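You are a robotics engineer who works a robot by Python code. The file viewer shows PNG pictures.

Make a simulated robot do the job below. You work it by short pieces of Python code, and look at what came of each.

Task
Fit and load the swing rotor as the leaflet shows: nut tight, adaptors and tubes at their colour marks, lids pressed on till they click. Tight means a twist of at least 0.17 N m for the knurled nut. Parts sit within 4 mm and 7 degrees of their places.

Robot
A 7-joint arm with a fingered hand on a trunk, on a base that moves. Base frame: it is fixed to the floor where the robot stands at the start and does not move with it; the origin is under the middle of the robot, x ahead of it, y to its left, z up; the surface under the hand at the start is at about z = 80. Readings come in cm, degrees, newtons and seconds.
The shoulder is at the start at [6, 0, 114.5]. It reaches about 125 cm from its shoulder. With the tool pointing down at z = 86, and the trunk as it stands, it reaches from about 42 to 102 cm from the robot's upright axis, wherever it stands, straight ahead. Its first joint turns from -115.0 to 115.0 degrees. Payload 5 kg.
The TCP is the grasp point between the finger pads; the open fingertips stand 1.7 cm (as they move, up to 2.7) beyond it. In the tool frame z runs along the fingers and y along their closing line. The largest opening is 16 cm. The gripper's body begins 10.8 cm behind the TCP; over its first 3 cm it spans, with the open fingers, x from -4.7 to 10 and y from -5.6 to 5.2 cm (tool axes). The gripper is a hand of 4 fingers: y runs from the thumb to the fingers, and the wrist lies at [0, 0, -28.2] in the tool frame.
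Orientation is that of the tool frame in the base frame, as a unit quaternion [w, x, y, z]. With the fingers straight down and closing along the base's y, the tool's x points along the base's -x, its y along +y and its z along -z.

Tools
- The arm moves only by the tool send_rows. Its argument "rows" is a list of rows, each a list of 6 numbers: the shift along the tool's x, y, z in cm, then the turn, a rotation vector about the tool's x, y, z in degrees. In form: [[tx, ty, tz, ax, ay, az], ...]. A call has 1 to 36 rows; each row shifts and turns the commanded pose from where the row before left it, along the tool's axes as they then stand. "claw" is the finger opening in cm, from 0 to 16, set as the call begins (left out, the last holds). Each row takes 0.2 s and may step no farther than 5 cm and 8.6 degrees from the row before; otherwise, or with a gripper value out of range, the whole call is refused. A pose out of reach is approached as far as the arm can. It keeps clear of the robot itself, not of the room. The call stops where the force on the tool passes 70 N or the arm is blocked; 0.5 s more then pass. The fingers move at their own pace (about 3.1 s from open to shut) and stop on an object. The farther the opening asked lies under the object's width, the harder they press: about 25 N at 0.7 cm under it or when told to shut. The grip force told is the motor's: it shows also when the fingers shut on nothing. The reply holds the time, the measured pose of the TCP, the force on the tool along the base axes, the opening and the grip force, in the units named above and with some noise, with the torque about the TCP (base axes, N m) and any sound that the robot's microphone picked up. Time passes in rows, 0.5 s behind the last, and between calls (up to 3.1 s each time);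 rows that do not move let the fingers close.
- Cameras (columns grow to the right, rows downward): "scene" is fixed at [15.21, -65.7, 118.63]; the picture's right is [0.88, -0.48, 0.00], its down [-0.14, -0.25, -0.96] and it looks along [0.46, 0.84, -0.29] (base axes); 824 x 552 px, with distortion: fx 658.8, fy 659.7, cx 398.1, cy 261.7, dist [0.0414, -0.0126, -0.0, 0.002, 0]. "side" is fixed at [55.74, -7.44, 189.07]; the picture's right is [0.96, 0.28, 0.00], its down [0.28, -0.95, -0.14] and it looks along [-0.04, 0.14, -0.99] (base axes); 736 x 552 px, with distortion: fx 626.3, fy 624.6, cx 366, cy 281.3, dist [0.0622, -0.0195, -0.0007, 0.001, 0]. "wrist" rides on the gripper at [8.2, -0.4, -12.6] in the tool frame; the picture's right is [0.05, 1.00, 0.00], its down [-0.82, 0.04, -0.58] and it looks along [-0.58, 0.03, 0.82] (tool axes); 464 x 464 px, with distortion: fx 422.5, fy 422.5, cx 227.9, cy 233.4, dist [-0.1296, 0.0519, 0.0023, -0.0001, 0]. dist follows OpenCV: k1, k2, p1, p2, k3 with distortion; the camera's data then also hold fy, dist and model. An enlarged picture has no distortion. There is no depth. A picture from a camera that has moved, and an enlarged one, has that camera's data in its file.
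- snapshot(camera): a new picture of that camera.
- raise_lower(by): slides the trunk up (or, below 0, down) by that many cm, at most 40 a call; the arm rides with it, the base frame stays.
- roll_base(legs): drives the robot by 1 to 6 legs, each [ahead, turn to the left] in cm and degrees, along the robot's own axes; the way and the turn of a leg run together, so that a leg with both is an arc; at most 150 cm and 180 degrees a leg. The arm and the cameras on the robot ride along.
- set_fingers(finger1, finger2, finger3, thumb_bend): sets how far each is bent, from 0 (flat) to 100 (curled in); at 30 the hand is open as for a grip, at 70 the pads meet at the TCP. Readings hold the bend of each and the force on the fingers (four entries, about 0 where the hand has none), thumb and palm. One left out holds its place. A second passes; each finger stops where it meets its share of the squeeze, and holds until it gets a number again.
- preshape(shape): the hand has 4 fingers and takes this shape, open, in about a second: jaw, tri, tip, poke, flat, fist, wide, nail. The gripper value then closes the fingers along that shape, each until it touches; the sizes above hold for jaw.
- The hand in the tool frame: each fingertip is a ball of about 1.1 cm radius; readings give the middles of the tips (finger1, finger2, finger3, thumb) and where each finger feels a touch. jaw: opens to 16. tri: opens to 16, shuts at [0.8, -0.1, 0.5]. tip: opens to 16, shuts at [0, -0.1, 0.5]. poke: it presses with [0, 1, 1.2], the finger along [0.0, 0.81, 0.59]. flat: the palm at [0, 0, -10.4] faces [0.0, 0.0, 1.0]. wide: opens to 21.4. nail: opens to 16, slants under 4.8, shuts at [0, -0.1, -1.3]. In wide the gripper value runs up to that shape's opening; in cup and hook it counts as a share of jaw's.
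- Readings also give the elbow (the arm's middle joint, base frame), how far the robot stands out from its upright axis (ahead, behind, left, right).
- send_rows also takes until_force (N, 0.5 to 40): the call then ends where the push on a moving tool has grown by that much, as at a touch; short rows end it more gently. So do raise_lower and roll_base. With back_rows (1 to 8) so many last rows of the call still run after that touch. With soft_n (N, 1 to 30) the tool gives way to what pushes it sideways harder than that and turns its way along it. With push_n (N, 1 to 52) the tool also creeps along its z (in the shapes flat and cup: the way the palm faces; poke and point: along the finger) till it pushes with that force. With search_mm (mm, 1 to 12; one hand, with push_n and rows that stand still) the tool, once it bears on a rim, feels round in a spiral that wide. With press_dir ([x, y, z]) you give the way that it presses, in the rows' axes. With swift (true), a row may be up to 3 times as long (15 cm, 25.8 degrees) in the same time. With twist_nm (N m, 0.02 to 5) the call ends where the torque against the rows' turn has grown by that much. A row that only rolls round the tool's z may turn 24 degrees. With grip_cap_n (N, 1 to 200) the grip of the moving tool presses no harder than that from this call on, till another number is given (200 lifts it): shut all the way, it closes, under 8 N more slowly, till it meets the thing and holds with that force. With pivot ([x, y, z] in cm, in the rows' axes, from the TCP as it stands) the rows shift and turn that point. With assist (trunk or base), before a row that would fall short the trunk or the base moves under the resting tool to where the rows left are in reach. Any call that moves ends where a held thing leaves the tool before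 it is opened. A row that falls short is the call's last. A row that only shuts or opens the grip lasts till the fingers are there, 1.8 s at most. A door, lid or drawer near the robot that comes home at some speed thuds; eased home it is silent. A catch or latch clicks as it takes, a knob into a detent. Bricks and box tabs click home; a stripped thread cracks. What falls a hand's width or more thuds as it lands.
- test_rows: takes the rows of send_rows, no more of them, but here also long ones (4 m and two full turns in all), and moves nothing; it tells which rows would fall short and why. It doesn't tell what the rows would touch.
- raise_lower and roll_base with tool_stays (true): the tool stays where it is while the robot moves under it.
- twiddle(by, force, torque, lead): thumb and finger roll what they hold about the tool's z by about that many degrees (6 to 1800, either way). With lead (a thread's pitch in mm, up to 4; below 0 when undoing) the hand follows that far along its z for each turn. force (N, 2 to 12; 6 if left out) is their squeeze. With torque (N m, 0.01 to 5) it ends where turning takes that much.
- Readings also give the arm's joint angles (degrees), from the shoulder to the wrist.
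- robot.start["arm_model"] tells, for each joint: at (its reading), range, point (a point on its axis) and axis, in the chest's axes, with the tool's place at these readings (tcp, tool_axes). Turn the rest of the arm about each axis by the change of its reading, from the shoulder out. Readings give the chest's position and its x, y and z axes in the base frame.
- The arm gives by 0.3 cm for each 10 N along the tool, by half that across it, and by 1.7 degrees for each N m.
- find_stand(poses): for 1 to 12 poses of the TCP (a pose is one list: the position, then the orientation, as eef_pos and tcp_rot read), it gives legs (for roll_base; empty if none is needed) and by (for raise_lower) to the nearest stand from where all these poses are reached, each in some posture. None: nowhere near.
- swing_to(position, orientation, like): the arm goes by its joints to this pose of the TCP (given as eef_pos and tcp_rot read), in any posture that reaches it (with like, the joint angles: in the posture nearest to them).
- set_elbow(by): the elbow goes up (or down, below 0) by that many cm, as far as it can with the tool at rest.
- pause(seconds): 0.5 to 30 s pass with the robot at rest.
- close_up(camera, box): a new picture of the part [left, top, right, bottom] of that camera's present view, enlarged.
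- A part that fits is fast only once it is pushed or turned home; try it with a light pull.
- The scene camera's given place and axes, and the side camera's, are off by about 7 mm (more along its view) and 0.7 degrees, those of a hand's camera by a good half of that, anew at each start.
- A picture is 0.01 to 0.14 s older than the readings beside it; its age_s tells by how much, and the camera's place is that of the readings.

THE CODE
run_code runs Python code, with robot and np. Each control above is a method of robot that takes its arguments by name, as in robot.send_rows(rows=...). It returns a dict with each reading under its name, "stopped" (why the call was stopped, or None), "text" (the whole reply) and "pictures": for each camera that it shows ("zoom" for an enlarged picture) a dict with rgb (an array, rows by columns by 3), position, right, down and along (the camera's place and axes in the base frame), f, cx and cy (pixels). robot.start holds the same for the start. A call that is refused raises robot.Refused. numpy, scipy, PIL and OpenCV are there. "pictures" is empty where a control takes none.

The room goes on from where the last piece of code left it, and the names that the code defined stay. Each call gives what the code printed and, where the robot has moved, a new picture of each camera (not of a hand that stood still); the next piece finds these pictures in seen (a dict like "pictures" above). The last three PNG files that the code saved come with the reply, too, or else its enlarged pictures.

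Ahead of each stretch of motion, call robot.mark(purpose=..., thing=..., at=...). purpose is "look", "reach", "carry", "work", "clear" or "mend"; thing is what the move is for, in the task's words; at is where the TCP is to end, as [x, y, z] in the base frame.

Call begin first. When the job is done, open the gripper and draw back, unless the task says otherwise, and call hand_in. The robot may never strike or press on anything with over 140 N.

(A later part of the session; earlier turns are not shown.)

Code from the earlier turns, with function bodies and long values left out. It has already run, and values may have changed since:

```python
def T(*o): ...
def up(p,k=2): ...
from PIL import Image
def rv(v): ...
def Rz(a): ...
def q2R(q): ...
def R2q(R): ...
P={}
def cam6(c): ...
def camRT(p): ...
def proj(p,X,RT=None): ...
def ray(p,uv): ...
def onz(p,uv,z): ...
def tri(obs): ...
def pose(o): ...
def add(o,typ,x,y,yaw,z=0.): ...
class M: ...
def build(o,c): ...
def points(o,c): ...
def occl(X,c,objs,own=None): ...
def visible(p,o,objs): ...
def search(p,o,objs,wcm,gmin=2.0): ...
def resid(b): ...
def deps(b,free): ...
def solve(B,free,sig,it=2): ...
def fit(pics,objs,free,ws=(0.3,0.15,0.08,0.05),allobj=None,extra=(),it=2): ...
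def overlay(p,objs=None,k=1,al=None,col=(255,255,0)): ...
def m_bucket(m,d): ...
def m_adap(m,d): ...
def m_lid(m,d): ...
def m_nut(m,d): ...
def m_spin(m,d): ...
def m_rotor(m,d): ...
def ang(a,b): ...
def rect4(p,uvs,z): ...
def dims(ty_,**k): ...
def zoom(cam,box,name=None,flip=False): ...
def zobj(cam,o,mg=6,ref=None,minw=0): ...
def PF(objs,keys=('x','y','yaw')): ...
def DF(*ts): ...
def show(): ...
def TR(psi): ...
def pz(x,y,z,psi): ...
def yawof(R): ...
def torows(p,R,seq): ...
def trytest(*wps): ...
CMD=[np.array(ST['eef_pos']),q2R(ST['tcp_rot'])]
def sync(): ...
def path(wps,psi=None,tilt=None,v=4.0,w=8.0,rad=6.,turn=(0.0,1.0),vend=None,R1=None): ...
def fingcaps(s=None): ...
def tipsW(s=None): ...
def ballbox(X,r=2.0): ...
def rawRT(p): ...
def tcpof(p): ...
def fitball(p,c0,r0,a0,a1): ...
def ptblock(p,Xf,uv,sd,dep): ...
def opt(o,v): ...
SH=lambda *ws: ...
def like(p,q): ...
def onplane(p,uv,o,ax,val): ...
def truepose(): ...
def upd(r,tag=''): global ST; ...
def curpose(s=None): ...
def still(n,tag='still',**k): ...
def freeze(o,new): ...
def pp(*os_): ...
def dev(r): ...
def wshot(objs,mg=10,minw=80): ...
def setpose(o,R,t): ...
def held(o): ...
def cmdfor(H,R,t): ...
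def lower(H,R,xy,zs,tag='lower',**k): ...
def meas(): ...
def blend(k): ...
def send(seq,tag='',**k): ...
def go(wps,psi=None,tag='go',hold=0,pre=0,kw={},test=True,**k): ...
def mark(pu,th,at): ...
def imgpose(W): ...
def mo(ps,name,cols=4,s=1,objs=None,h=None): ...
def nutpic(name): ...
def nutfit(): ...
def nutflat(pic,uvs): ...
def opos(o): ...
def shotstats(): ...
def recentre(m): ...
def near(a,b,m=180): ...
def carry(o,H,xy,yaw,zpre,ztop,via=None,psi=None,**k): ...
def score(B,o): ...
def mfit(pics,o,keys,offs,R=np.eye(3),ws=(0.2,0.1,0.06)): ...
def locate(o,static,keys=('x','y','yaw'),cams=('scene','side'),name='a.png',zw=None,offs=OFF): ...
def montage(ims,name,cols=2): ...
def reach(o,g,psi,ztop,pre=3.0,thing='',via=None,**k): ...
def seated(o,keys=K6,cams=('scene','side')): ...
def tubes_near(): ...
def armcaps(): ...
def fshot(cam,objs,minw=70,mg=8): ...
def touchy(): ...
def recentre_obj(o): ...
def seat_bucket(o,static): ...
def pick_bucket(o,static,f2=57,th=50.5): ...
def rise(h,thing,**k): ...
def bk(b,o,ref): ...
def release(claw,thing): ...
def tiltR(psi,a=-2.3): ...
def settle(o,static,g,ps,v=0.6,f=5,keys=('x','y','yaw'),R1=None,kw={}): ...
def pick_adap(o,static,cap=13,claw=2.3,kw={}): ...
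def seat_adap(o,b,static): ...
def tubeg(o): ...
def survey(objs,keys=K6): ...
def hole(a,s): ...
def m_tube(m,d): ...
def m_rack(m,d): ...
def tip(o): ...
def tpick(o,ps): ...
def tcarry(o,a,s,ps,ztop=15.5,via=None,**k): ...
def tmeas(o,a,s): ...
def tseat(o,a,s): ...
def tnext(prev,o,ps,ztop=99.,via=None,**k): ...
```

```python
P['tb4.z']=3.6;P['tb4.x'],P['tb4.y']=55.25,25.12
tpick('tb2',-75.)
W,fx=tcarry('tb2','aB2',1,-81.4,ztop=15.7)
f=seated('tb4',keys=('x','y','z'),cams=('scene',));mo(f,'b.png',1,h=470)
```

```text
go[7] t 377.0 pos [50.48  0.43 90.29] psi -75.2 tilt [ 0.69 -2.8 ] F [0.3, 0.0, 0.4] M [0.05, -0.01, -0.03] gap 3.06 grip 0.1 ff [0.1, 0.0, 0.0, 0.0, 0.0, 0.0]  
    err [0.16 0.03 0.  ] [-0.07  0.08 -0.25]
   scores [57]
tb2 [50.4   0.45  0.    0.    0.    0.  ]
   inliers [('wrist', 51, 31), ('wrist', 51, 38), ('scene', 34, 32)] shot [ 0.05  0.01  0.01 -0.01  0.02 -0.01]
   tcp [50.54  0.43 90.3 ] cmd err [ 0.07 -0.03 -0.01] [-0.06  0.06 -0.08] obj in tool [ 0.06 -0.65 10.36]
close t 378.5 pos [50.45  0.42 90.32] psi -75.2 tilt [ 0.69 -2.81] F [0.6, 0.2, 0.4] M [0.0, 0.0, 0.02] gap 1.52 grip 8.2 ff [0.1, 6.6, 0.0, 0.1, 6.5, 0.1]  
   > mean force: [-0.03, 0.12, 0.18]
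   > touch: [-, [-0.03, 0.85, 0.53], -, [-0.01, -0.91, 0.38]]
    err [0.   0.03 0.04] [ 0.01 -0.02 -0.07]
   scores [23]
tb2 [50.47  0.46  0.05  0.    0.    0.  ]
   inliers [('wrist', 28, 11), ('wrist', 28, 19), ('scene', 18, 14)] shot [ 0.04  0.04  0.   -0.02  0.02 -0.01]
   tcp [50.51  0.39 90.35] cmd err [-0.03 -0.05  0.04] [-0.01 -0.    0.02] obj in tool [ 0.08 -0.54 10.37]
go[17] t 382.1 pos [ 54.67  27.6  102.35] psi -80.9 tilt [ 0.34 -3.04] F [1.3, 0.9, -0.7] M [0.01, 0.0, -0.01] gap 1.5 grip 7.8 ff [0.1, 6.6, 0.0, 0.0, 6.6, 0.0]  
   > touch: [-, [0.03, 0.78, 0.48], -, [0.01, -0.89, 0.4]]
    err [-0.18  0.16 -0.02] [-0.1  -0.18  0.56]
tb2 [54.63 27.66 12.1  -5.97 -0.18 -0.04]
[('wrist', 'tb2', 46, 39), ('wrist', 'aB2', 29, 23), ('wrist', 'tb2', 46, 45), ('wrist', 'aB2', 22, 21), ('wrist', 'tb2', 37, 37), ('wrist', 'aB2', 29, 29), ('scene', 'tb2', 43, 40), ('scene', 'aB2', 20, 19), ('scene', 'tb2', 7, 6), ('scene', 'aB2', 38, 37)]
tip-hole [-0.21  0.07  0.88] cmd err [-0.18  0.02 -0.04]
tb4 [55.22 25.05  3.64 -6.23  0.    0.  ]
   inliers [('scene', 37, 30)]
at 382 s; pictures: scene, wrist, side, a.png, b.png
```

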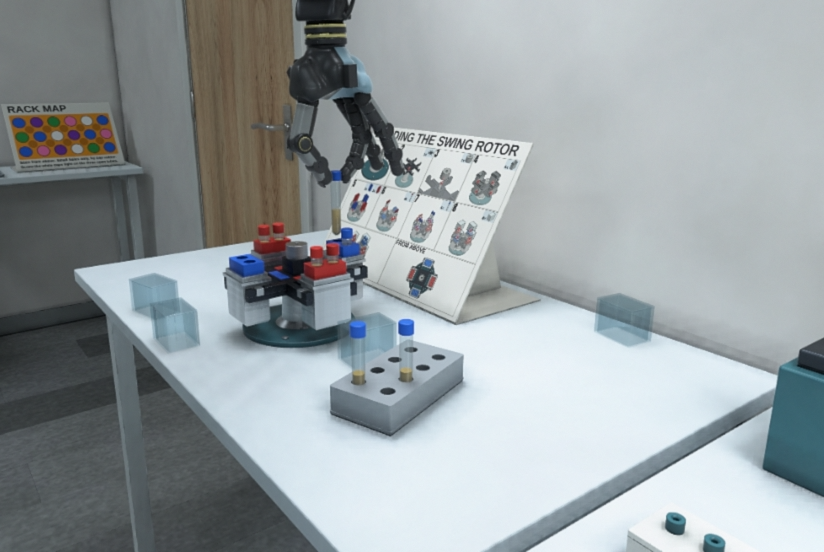

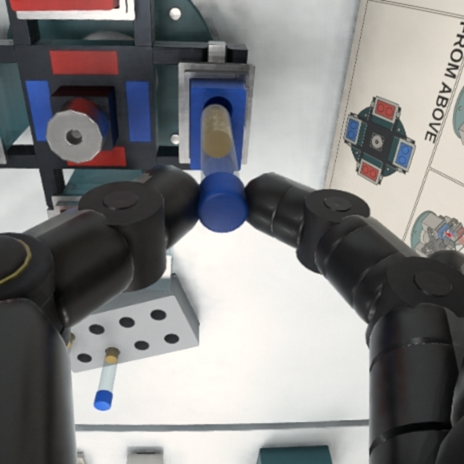

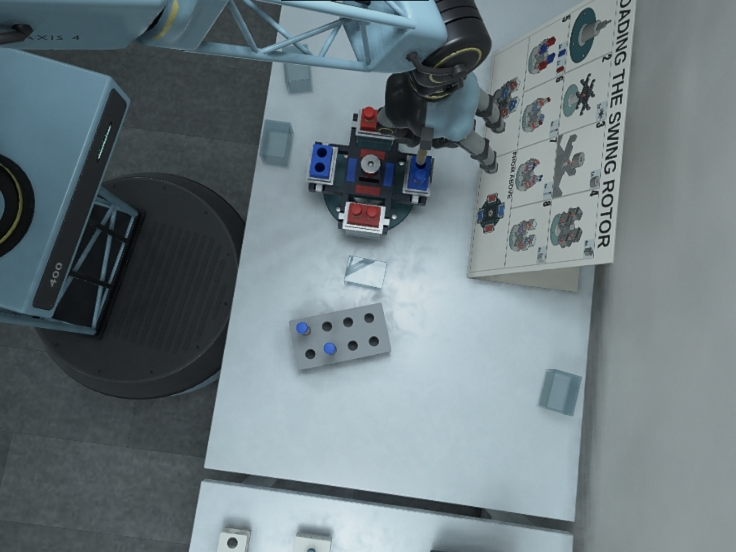

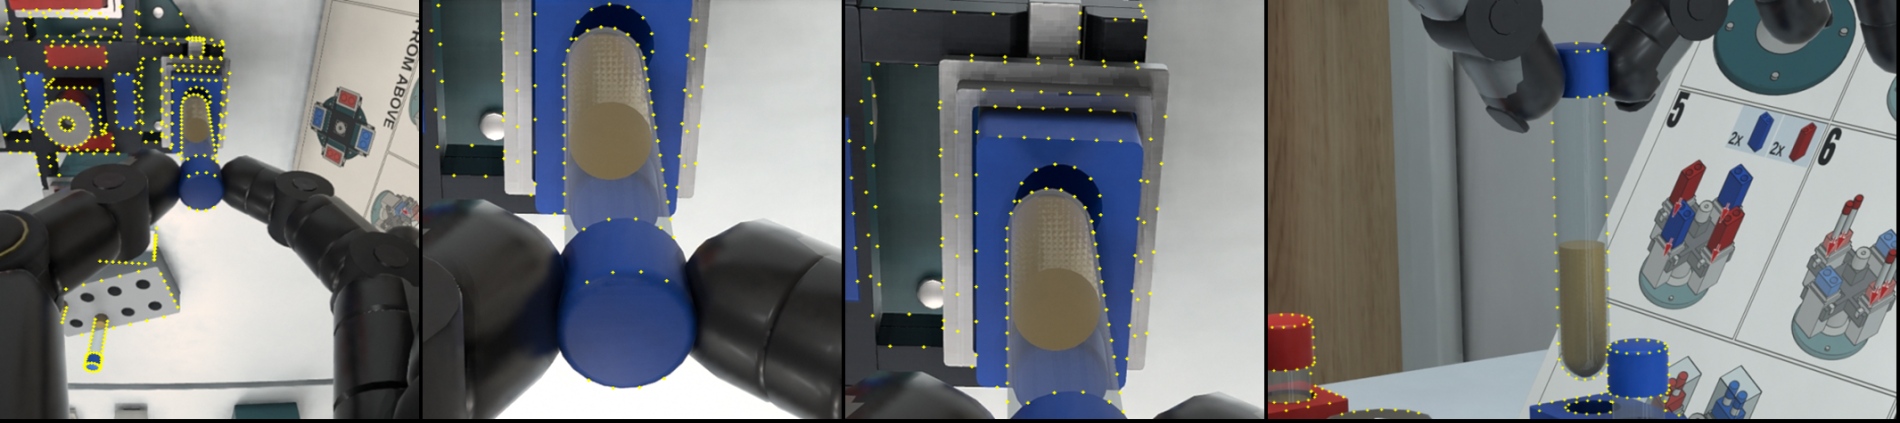

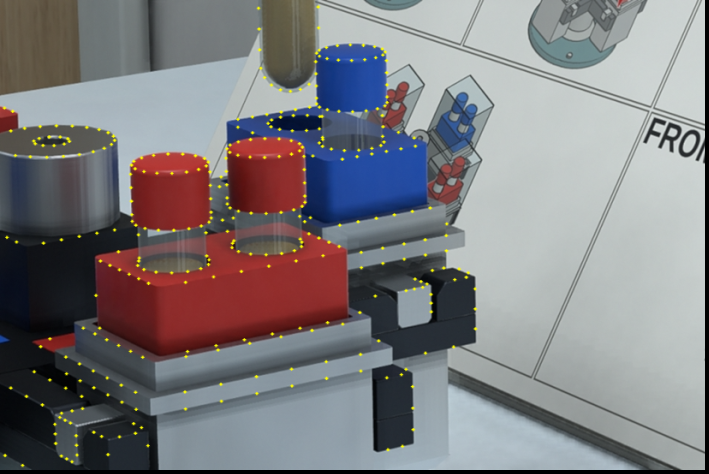

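```python
P['tb4.z']=3.6;P['tb4.x'],P['tb4.y']=55.25,25.12
tseat('tb2','aB2',1)
tnext('tb2','tb3',-75.,ztop=99.3)
```

```text
lower t 387.2 pos [54.88 27.47 93.81] psi -81.3 tilt [ 0.32 -3.03] F [0.3, 0.0, 2.1] M [0.0, 0.01, 0.02] gap 1.4 grip 8.3 ff [0.0, 6.5, 0.1, 0.0, 6.5, 0.0] STOP: stopped in row 23: the force on the tool changed by as much as was asked; the commanded pose now lies on the row's line, as far along as the tool got
   > touch: [-, [0.06, 0.77, 0.55], -, [-0.06, -0.9, 0.42]]
   > stopped in row 23: the force on the tool changed by as much as was asked; the commanded pose now lies on the row's line, as far along as the tool got
tb2 [54.85 27.59  3.61 -5.97 -0.    0.  ]
open t 388.7 pos [54.87 27.46 93.76] psi -81.3 tilt [ 0.31 -3.03] F [0.8, -0.7, 0.5] M [0.0, 0.03, 0.0] gap 2.92 grip 0.0 ff [0.1, 0.0, 0.0, 0.0, 0.1, 0.0]  
   > mean force: [0.07, -0.08, 0.62]
    err [ 0.09 -0.02 -0.08] [-0.14 -0.07 -0.49]
go[14] t 391.7 pos [48.92 -4.58 92.91] psi -75.2 tilt [ 0.87 -2.97] F [0.0, -0.2, -0.4] M [0.0, 0.03, 0.0] gap 2.92 grip 0.1 ff [0.0, 0.0, 0.1, 0.1, 0.1, 0.1]  
    err [-0.11  0.09 -0.03] [-0.03  0.03 -0.2 ]
tb2 [54.82 27.59  3.61 -5.97  0.    0.  ]
   inliers [('scene', 28, 21), ('side', 33, 33)]
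   scores [78, 28, 28, 20, 14]
tb3 [49.06 -4.76  0.    0.    0.    0.  ]
   inliers [('wrist', 51, 35), ('wrist', 51, 45), ('scene', 54, 50)] shot [-0.02  0.08  0.06 -0.04 -0.02 -0.02]
   tcp [48.93 -4.7  92.91] cmd err [-0.1   0.03  0.01] [ 0.07 -0.06 -0.12] obj in tool [-0.1  -0.58 12.98]
at 392 s; pictures: scene, wrist, side, b.png, a.png
```

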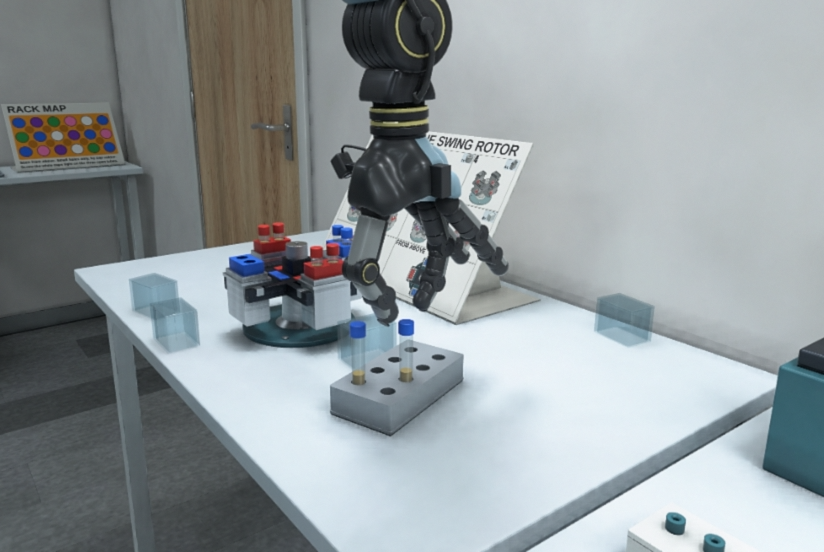

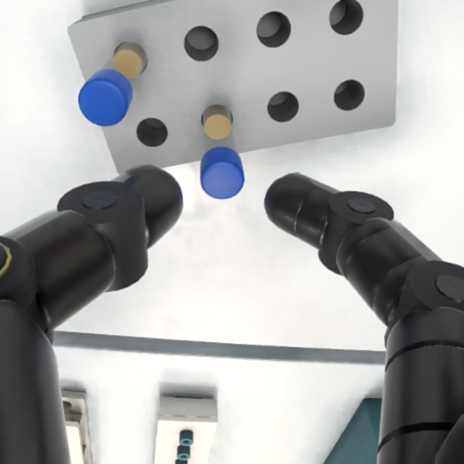

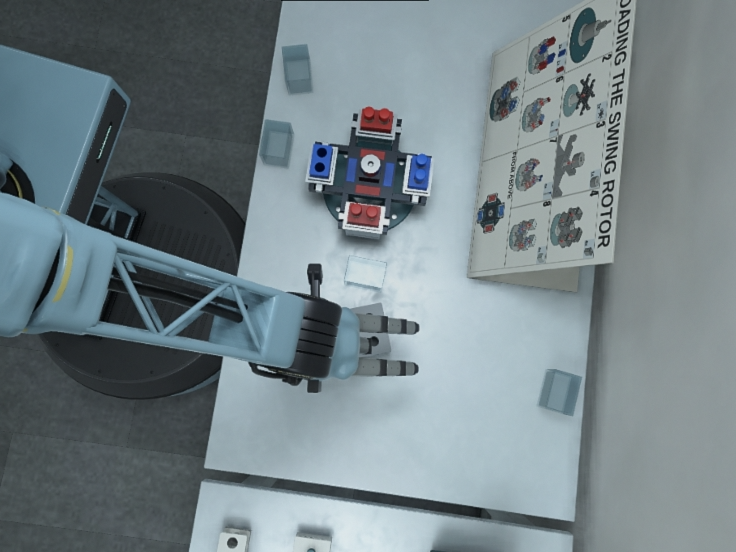

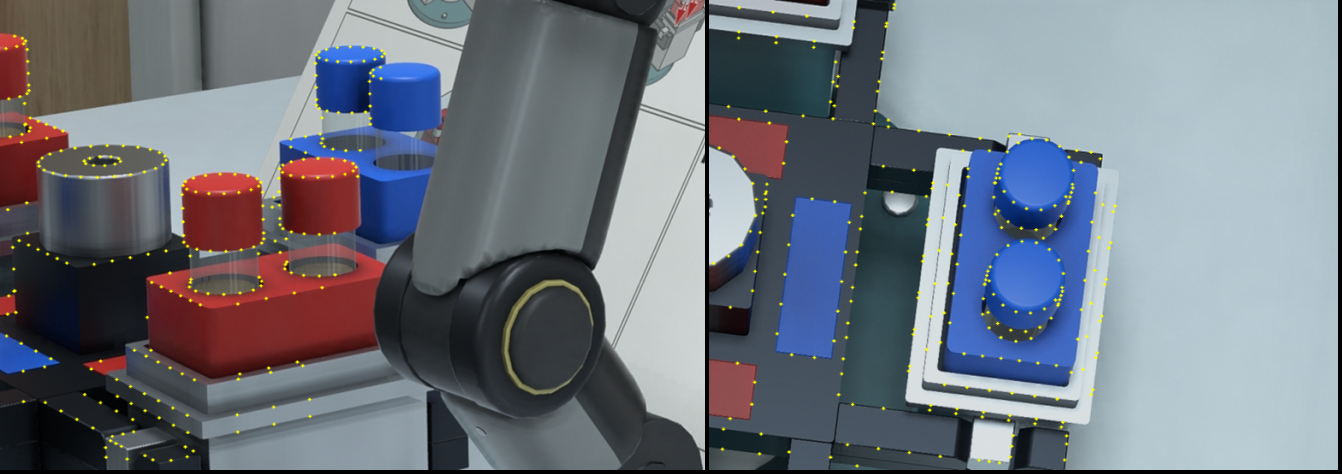

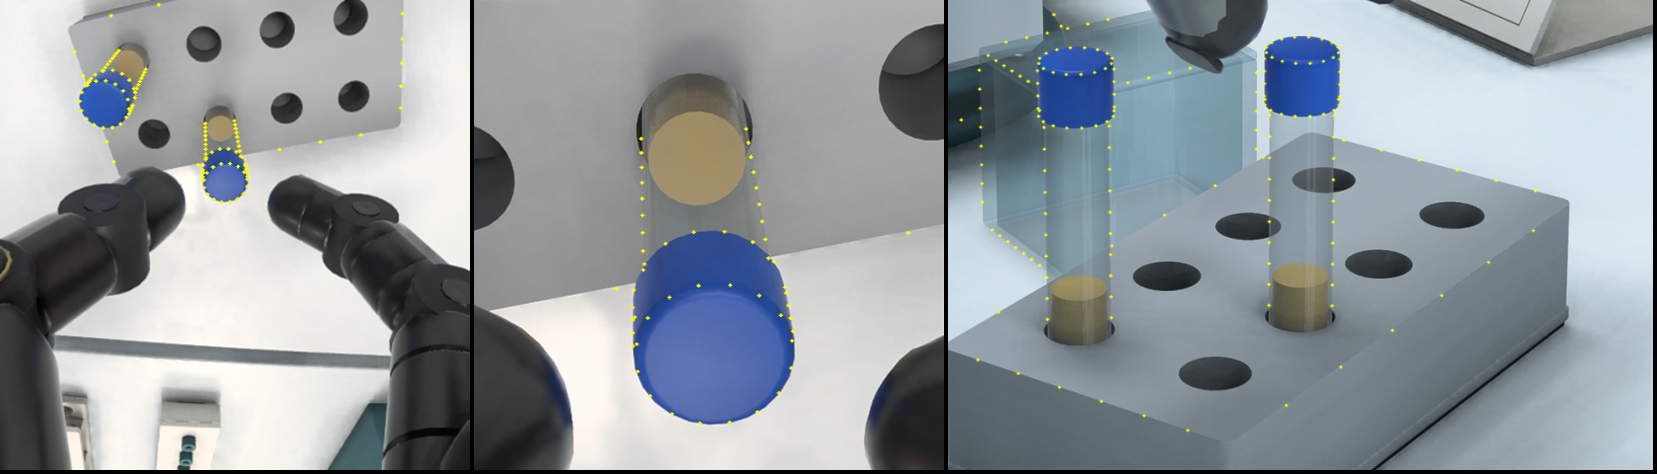

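```python
tpick('tb3',-75.)
W,fx=tcarry('tb3','aB1',-1,-72.1,ztop=14.5)
```

```text
go[7] t 393.4 pos [49.1  -4.9  90.26] psi -74.7 tilt [ 0.79 -2.83] F [0.7, 0.8, -0.5] M [-0.01, 0.02, 0.0] gap 2.92 grip 0.0 ff [0.0, 0.0, 0.1, 0.1, 0.0, 0.0]  
    err [ 0.09 -0.08 -0.02] [0.04 0.07 0.27]
   scores [69]
tb3 [49.06 -4.77  0.    0.    0.    0.  ]
   inliers [('wrist', 51, 34), ('wrist', 51, 44), ('scene', 43, 40)] shot [ 0.04  0.01 -0.06 -0.01  0.01  0.  ]
   tcp [49.13 -4.87 90.32] cmd err [ 0.03 -0.07  0.03] [-0.02  0.03  0.22] obj in tool [ 0.11 -0.58 10.39]
close t 394.9 pos [49.1  -4.9  90.29] psi -74.7 tilt [ 0.78 -2.86] F [-0.2, -0.4, -0.6] M [-0.02, 0.04, -0.02] gap 1.5 grip 8.0 ff [0.1, 6.6, 0.1, 0.0, 6.5, 0.0]  
   > mean force: [-0.16, -0.21, 0.05]
   > touch: [-, [0.04, 0.85, 0.47], -, [-0.03, -0.74, 0.41]]
    err [ 0.02  0.02 -0.02] [ 0.03 -0.01 -0.06]
   scores [28]
tb3 [49.16 -4.75  0.08  0.    0.    0.  ]
   inliers [('wrist', 29, 13), ('wrist', 29, 22), ('scene', 26, 22)] shot [ 0.04  0.   -0.05 -0.    0.02  0.02]
   tcp [49.13 -4.86 90.34] cmd err [-0.01 -0.    0.02] [-0.02 -0.04  0.02] obj in tool [ 0.1  -0.47 10.33]
go[17] t 398.8 pos [ 39.42  22.57 102.24] psi -72.4 tilt [ 0.95 -2.89] F [-0.7, -0.1, 0.9] M [0.02, -0.01, 0.02] gap 1.49 grip 8.0 ff [0.0, 6.6, 0.0, 0.0, 6.5, 0.0]  
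   > touch: [-, [0.0, 0.82, 0.42], -, [0.03, -0.76, 0.41]]
    err [ 0.11  0.16 -0.05] [-0.01  0.03 -0.38]
tb3 [39.35 22.61 12.04  2.45 -0.34  0.85]
[('wrist', 'tb3', 45, 35), ('wrist', 'aB1', 43, 34), ('wrist', 'tb3', 45, 44), ('wrist', 'aB1', 14, 14), ('wrist', 'tb3', 22, 22), ('wrist', 'aB1', 43, 43), ('scene', 'tb3', 45, 41), ('scene', 'aB1', 39, 37), ('scene', 'tb3', 11, 10), ('scene', 'aB1', 53, 51)]
tip-hole [-0.04  0.06  0.82] cmd err [-0.01  0.04 -0.04]
at 399 s; pictures: scene, wrist, side, a.png
```

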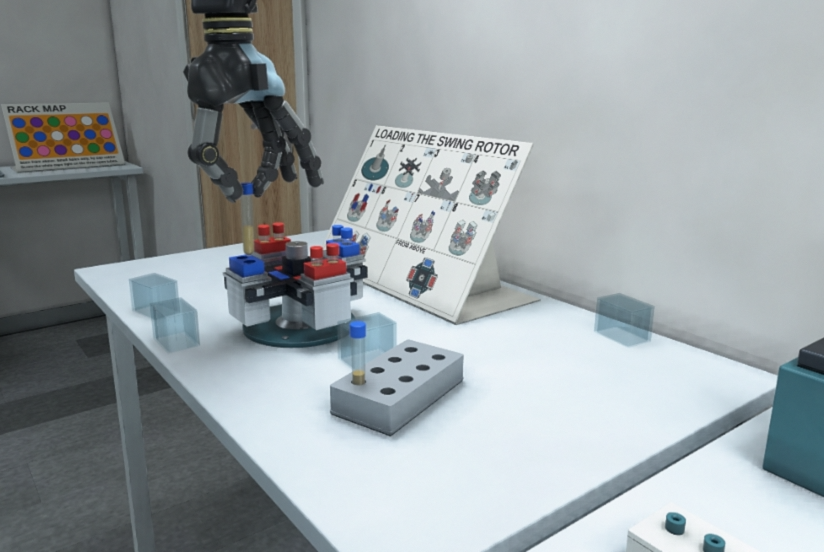

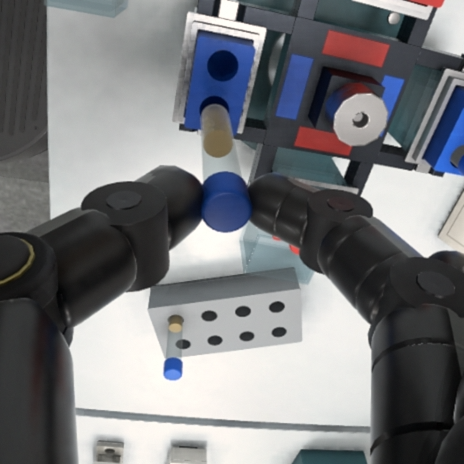

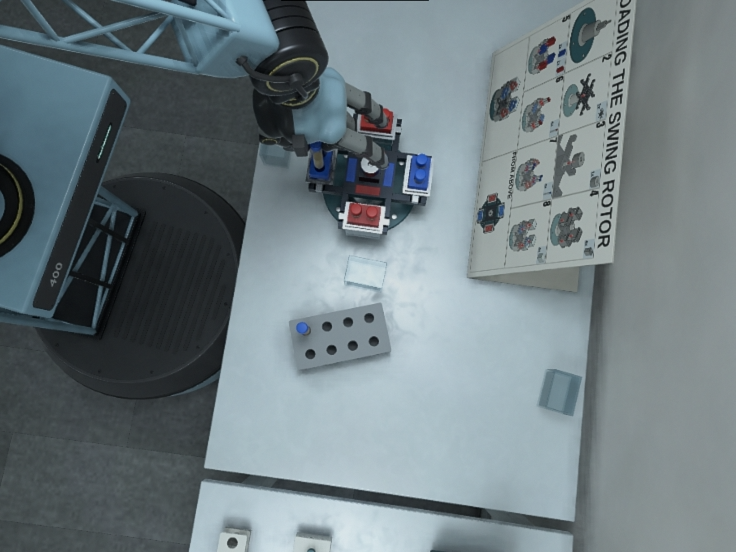

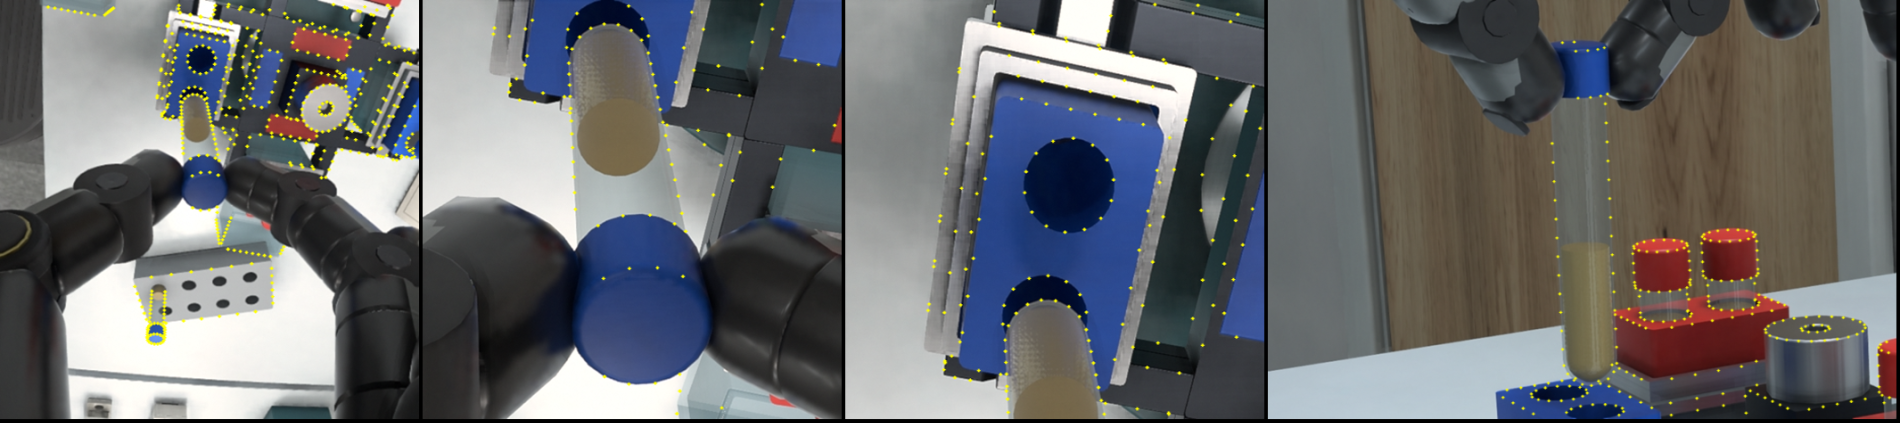

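```python
tseat('tb3','aB1',-1)
tnext('tb3','tb1',-80.,ztop=99.)
```

```text
lower t 403.9 pos [39.42 22.54 93.87] psi -72.5 tilt [ 1.17 -3.86] F [0.2, -0.2, 2.7] M [-0.02, 0.0, 0.02] gap 1.51 grip 7.9 ff [0.1, 7.5, 0.0, 0.1, 7.4, 0.0] STOP: stopped in row 23: the force on the tool changed by as much as was asked; the commanded pose now lies on the row's line, as far along as the tool got
   > touch: [-, [0.03, 1.04, 0.5], -, [0.05, -0.88, 0.42]]
   > stopped in row 23: the force on the tool changed by as much as was asked; the commanded pose now lies on the row's line, as far along as the tool got
tb3 [39.39 22.55  3.58  2.45  0.   -0.  ]
open t 405.4 pos [39.43 22.55 93.85] psi -72.5 tilt [ 1.17 -3.86] F [0.4, 0.5, -1.2] M [0.0, 0.0, -0.01] gap 2.92 grip 0.1 ff [0.1, 0.0, 0.1, 0.0, 0.0, 0.1]  
   > mean force: [0.07, -0.06, 0.7]
    err [ 0.17  0.08 -0.02] [-0.18 -0.16  0.02]
go[12] t 408.2 pos [43.96 -2.88 93.01] psi -79.8 tilt [ 0.5  -2.84] F [-0.9, 0.2, 0.3] M [-0.01, 0.02, 0.0] gap 2.99 grip 0.1 ff [0.0, 0.1, 0.0, 0.0, 0.1, 0.0]  
    err [ 0.02 -0.01  0.08] [-0.03  0.13  0.23]
tb3 [39.46 22.54  3.61  2.45  0.    0.  ]
   inliers [('scene', 37, 33), ('side', 33, 33)]
   scores [72, 46, 24, 16, 11]
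tb1 [44.  -2.9  0.   0.   0.   0. ]
   inliers [('wrist', 51, 26), ('wrist', 51, 43), ('scene', 54, 51)] shot [ 0.02  0.01  0.02 -0.02  0.    0.01]
   tcp [43.99 -2.89 93.  ] cmd err [-0.03 -0.01  0.06] [-0.03  0.05  0.14] obj in tool [-0.   -0.65 13.07]
at 408 s; pictures: scene, wrist, side, b.png, a.png
```

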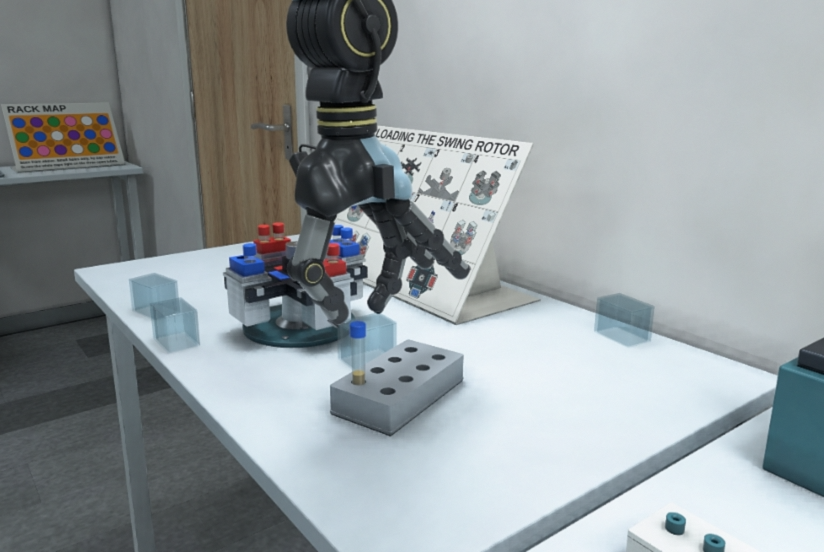

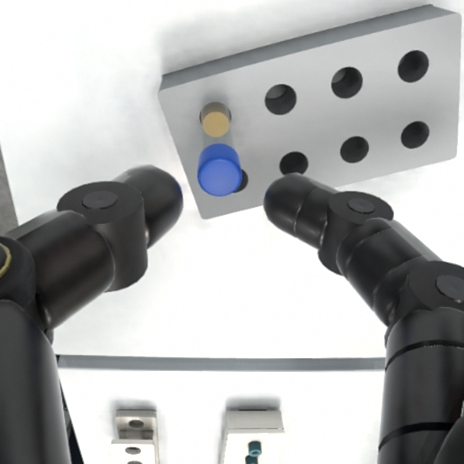

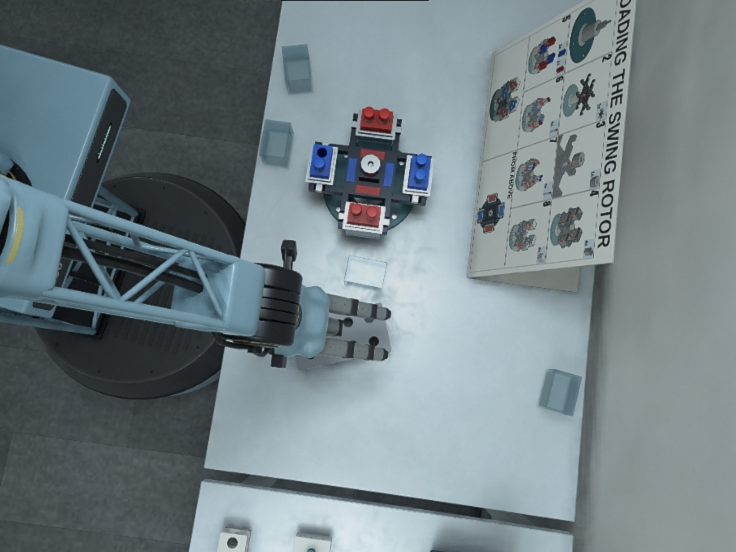

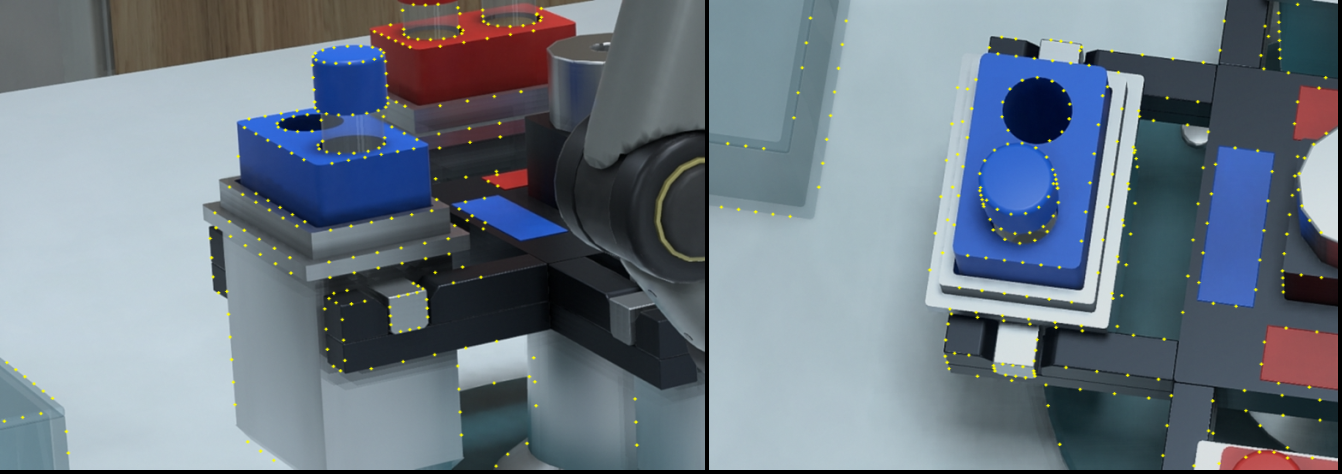

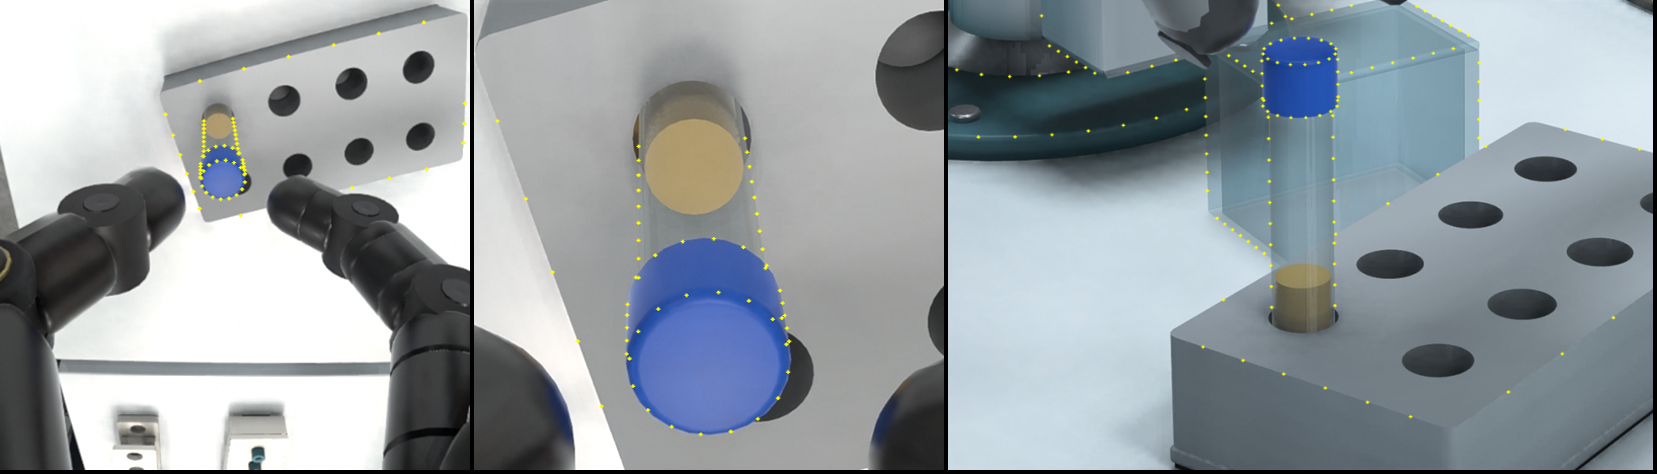

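```python
tpick('tb1',-80.)
W,fx=tcarry('tb1','aB1',1,-89.5,ztop=15.7)
```

```text
go[7] t 410.1 pos [44.11 -2.95 90.26] psi -80.3 tilt [ 0.42 -2.86] F [0.4, -0.7, 0.6] M [0.06, 0.02, 0.02] gap 2.99 grip 0.1 ff [0.0, 0.0, 0.0, 0.0, 0.1, 0.0]  
    err [ 0.11 -0.02 -0.05] [-0.06  0.12 -0.23]
   scores [67]
tb1 [44.  -2.9  0.   0.   0.   0. ]
   inliers [('wrist', 51, 30), ('wrist', 51, 42), ('scene', 47, 43)] shot [-0.05 -0.05 -0.03  0.01 -0.02 -0.01]
   tcp [44.04 -2.9  90.25] cmd err [-0.    0.01 -0.04] [-0.05  0.07 -0.18] obj in tool [ 0.02 -0.56 10.32]
close t 411.8 pos [44.11 -2.95 90.26] psi -80.3 tilt [ 0.42 -2.85] F [0.5, 0.2, -0.4] M [0.01, -0.01, 0.02] gap 1.58 grip 8.1 ff [0.0, 7.0, 0.0, 0.0, 7.1, 0.0]  
   > mean force: [-0.01, -0.06, 0.05]
   > touch: [-, [-0.05, 0.95, 0.48], -, [0.05, -0.89, 0.38]]
    err [ 0.07 -0.02  0.01] [0.02 0.01 0.05]
   scores [29]
tb1 [44.09 -2.89  0.09  0.    0.    0.  ]
   inliers [('wrist', 29, 14), ('wrist', 29, 20), ('scene', 29, 24)] shot [-0.04 -0.03 -0.02  0.01 -0.    0.  ]
   tcp [44.07 -2.92 90.26] cmd err [-0.   -0.02  0.01] [-0.01 -0.01 -0.02] obj in tool [ 0.03 -0.48 10.24]
go[18] t 415.7 pos [ 38.8   24.97 102.32] psi -89.1 tilt [ 0.27 -3.07] F [0.4, -0.2, -0.3] M [-0.01, -0.01, -0.02] gap 1.57 grip 7.8 ff [0.1, 6.9, 0.0, 0.0, 6.9, 0.0]  
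   > touch: [-, [-0.07, 0.87, 0.49], -, [0.2, -0.96, 0.39]]
    err [-0.15 -0.02  0.07] [ 0.28 -0.08  0.4 ]
tb1 [38.82 25.05 12.15 -9.08  0.22  0.56]
[('wrist', 'tb1', 45, 39), ('wrist', 'aB1', 30, 28), ('wrist', 'tb1', 45, 43), ('wrist', 'aB1', 20, 20), ('wrist', 'tb1', 36, 36), ('wrist', 'aB1', 30, 30), ('scene', 'tb1', 43, 32), ('scene', 'aB1', 9, 9), ('scene', 'tb1', 6, 4), ('scene', 'aB1', 36, 32)]
tip-hole [-0.19  0.02  0.94] cmd err [-0.1  -0.01  0.03]
at 416 s; pictures: scene, wrist, side, a.png
```

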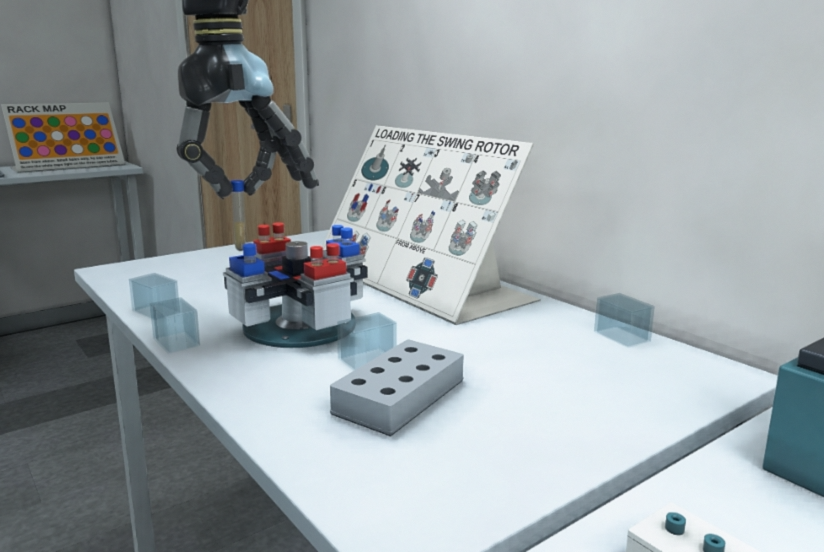

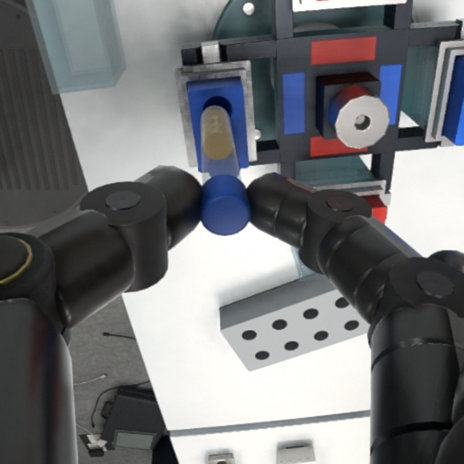

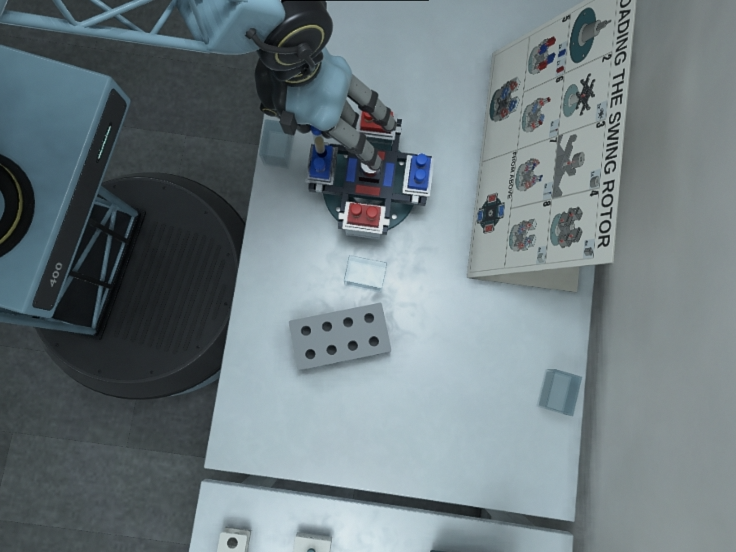

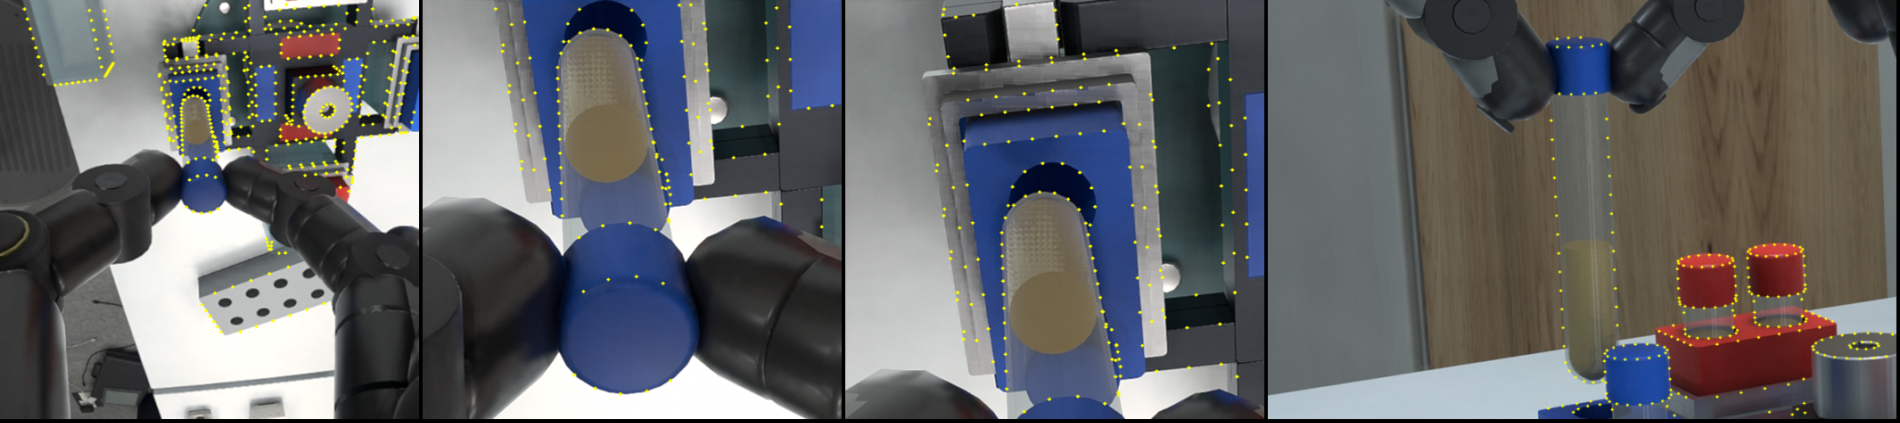

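```python
tseat('tb1','aB1',1)
release(2.9,'blue tube')
f=survey(['l1'],keys=('x','y','yaw'))
def lidg(o): return opos(o)+[0,0,P['lid:h']-0.87]
o='l1';ps=P[o+'.yaw'];print(ps)
reach(o,lidg(o),ps,99.3,4.0,'lid',R1=tiltR(ps,-2.5),v=4,rad=4)
upd(robot.preshape(shape='jaw'),'jaw')
f=survey(['tb1','tb3','tb2','tb4','tr1','tr3','tr2','tr4'],keys=('x','y','z'))
W,fx,p,R=locate(o,[],keys=('x','y','yaw'));CMD[0],CMD[1]=p,R
Image.fromarray(W[1]['rgb']).resize((900,900)).save('b.png')
```

```text
lower t 420.8 pos [38.92 24.92 93.85] psi -89.2 tilt [-0.19 -3.67] F [-0.4, 0.4, 1.0] M [0.03, -0.02, 0.0] gap 1.57 grip 8.1 ff [0.0, 7.3, 0.0, 0.1, 7.3, 0.0] STOP: stopped in row 23: the force on the tool changed by as much as was asked; the commanded pose now lies on the row's line, as far along as the tool got
   > touch: [-, [-0.17, 0.92, 0.51], -, [0.1, -0.9, 0.44]]
   > stopped in row 23: the force on the tool changed by as much as was asked; the commanded pose now lies on the row's line, as far along as the tool got
tb1 [39.02 25.03  3.65 -9.08  0.    0.  ]
open t 422.3 pos [38.93 24.91 93.81] psi -89.2 tilt [-0.19 -3.67] F [0.1, -0.1, 0.4] M [0.0, 0.01, -0.01] gap 3.02 grip 0.1 ff [0.1, 0.1, 0.0, 0.0, 0.0, 0.0]  
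   > mean force: [-0.29, 0.12, 0.39]
    err [ 0.05 -0.03 -0.04] [-0.18 -0.02 -0.03]
l1 [ 28.96  41.49   0.   -67.61   0.     0.  ]
-67.60697319137321
go[12] t 425.1 pos [29.07 41.57 88.36] psi -67.7 tilt [ 0.76 -2.25] F [-0.7, 0.7, -0.5] M [0.0, 0.0, -0.03] gap 3.07 grip 0.1 ff [0.1, 0.0, 0.0, 0.0, 0.1, 0.0]  
    err [ 0.15  0.04 -0.1 ] [-0.16  0.15 -0.1 ]
jaw t 426.0 pos [29.08 41.56 88.38] psi -67.8 tilt [ 0.77 -2.26] F [0.5, 0.4, -0.1] M [0.02, -0.01, 0.04] gap 15.99 grip 0.0 ff [0.0, 0.0, 0.0, 0.0, 0.0, 0.1]  
tb1 [39.09 24.99  3.61 -9.08  0.    0.  ]
tb3 [39.46 22.54  3.61  2.45  0.    0.  ]
tb2 [54.8  27.59  3.6  -5.97  0.    0.  ]
tb4 [55.27 25.19  3.6  -6.23  0.    0.  ]
tr1 [ 49.65  17.25   3.61 -51.21   0.     0.  ]
tr3 [ 47.12  17.06   3.61 -69.35   0.     0.  ]
tr2 [ 47.12  33.18   3.61 -44.45   0.    -0.  ]
tr4 [44.67 32.77  3.6  14.51  0.    0.  ]
   scores [117, 67, 56, 51, 47]
l1 [ 28.95  41.49   0.   -67.71   0.     0.  ]
   inliers [('wrist', 56, 48), ('wrist', 56, 53), ('scene', 51, 37), ('side', 64, 61)] shot [ 0.04  0.01  0.09 -0.02  0.01 -0.  ]
   tcp [29.14 41.52 88.31] cmd err [ 0.13  0.01 -0.04] [-0.12 -0.02 -0.13] obj in tool [ 0.07 -0.54  8.38]
at 426 s; pictures: scene, wrist, side, a.png, b.png
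```

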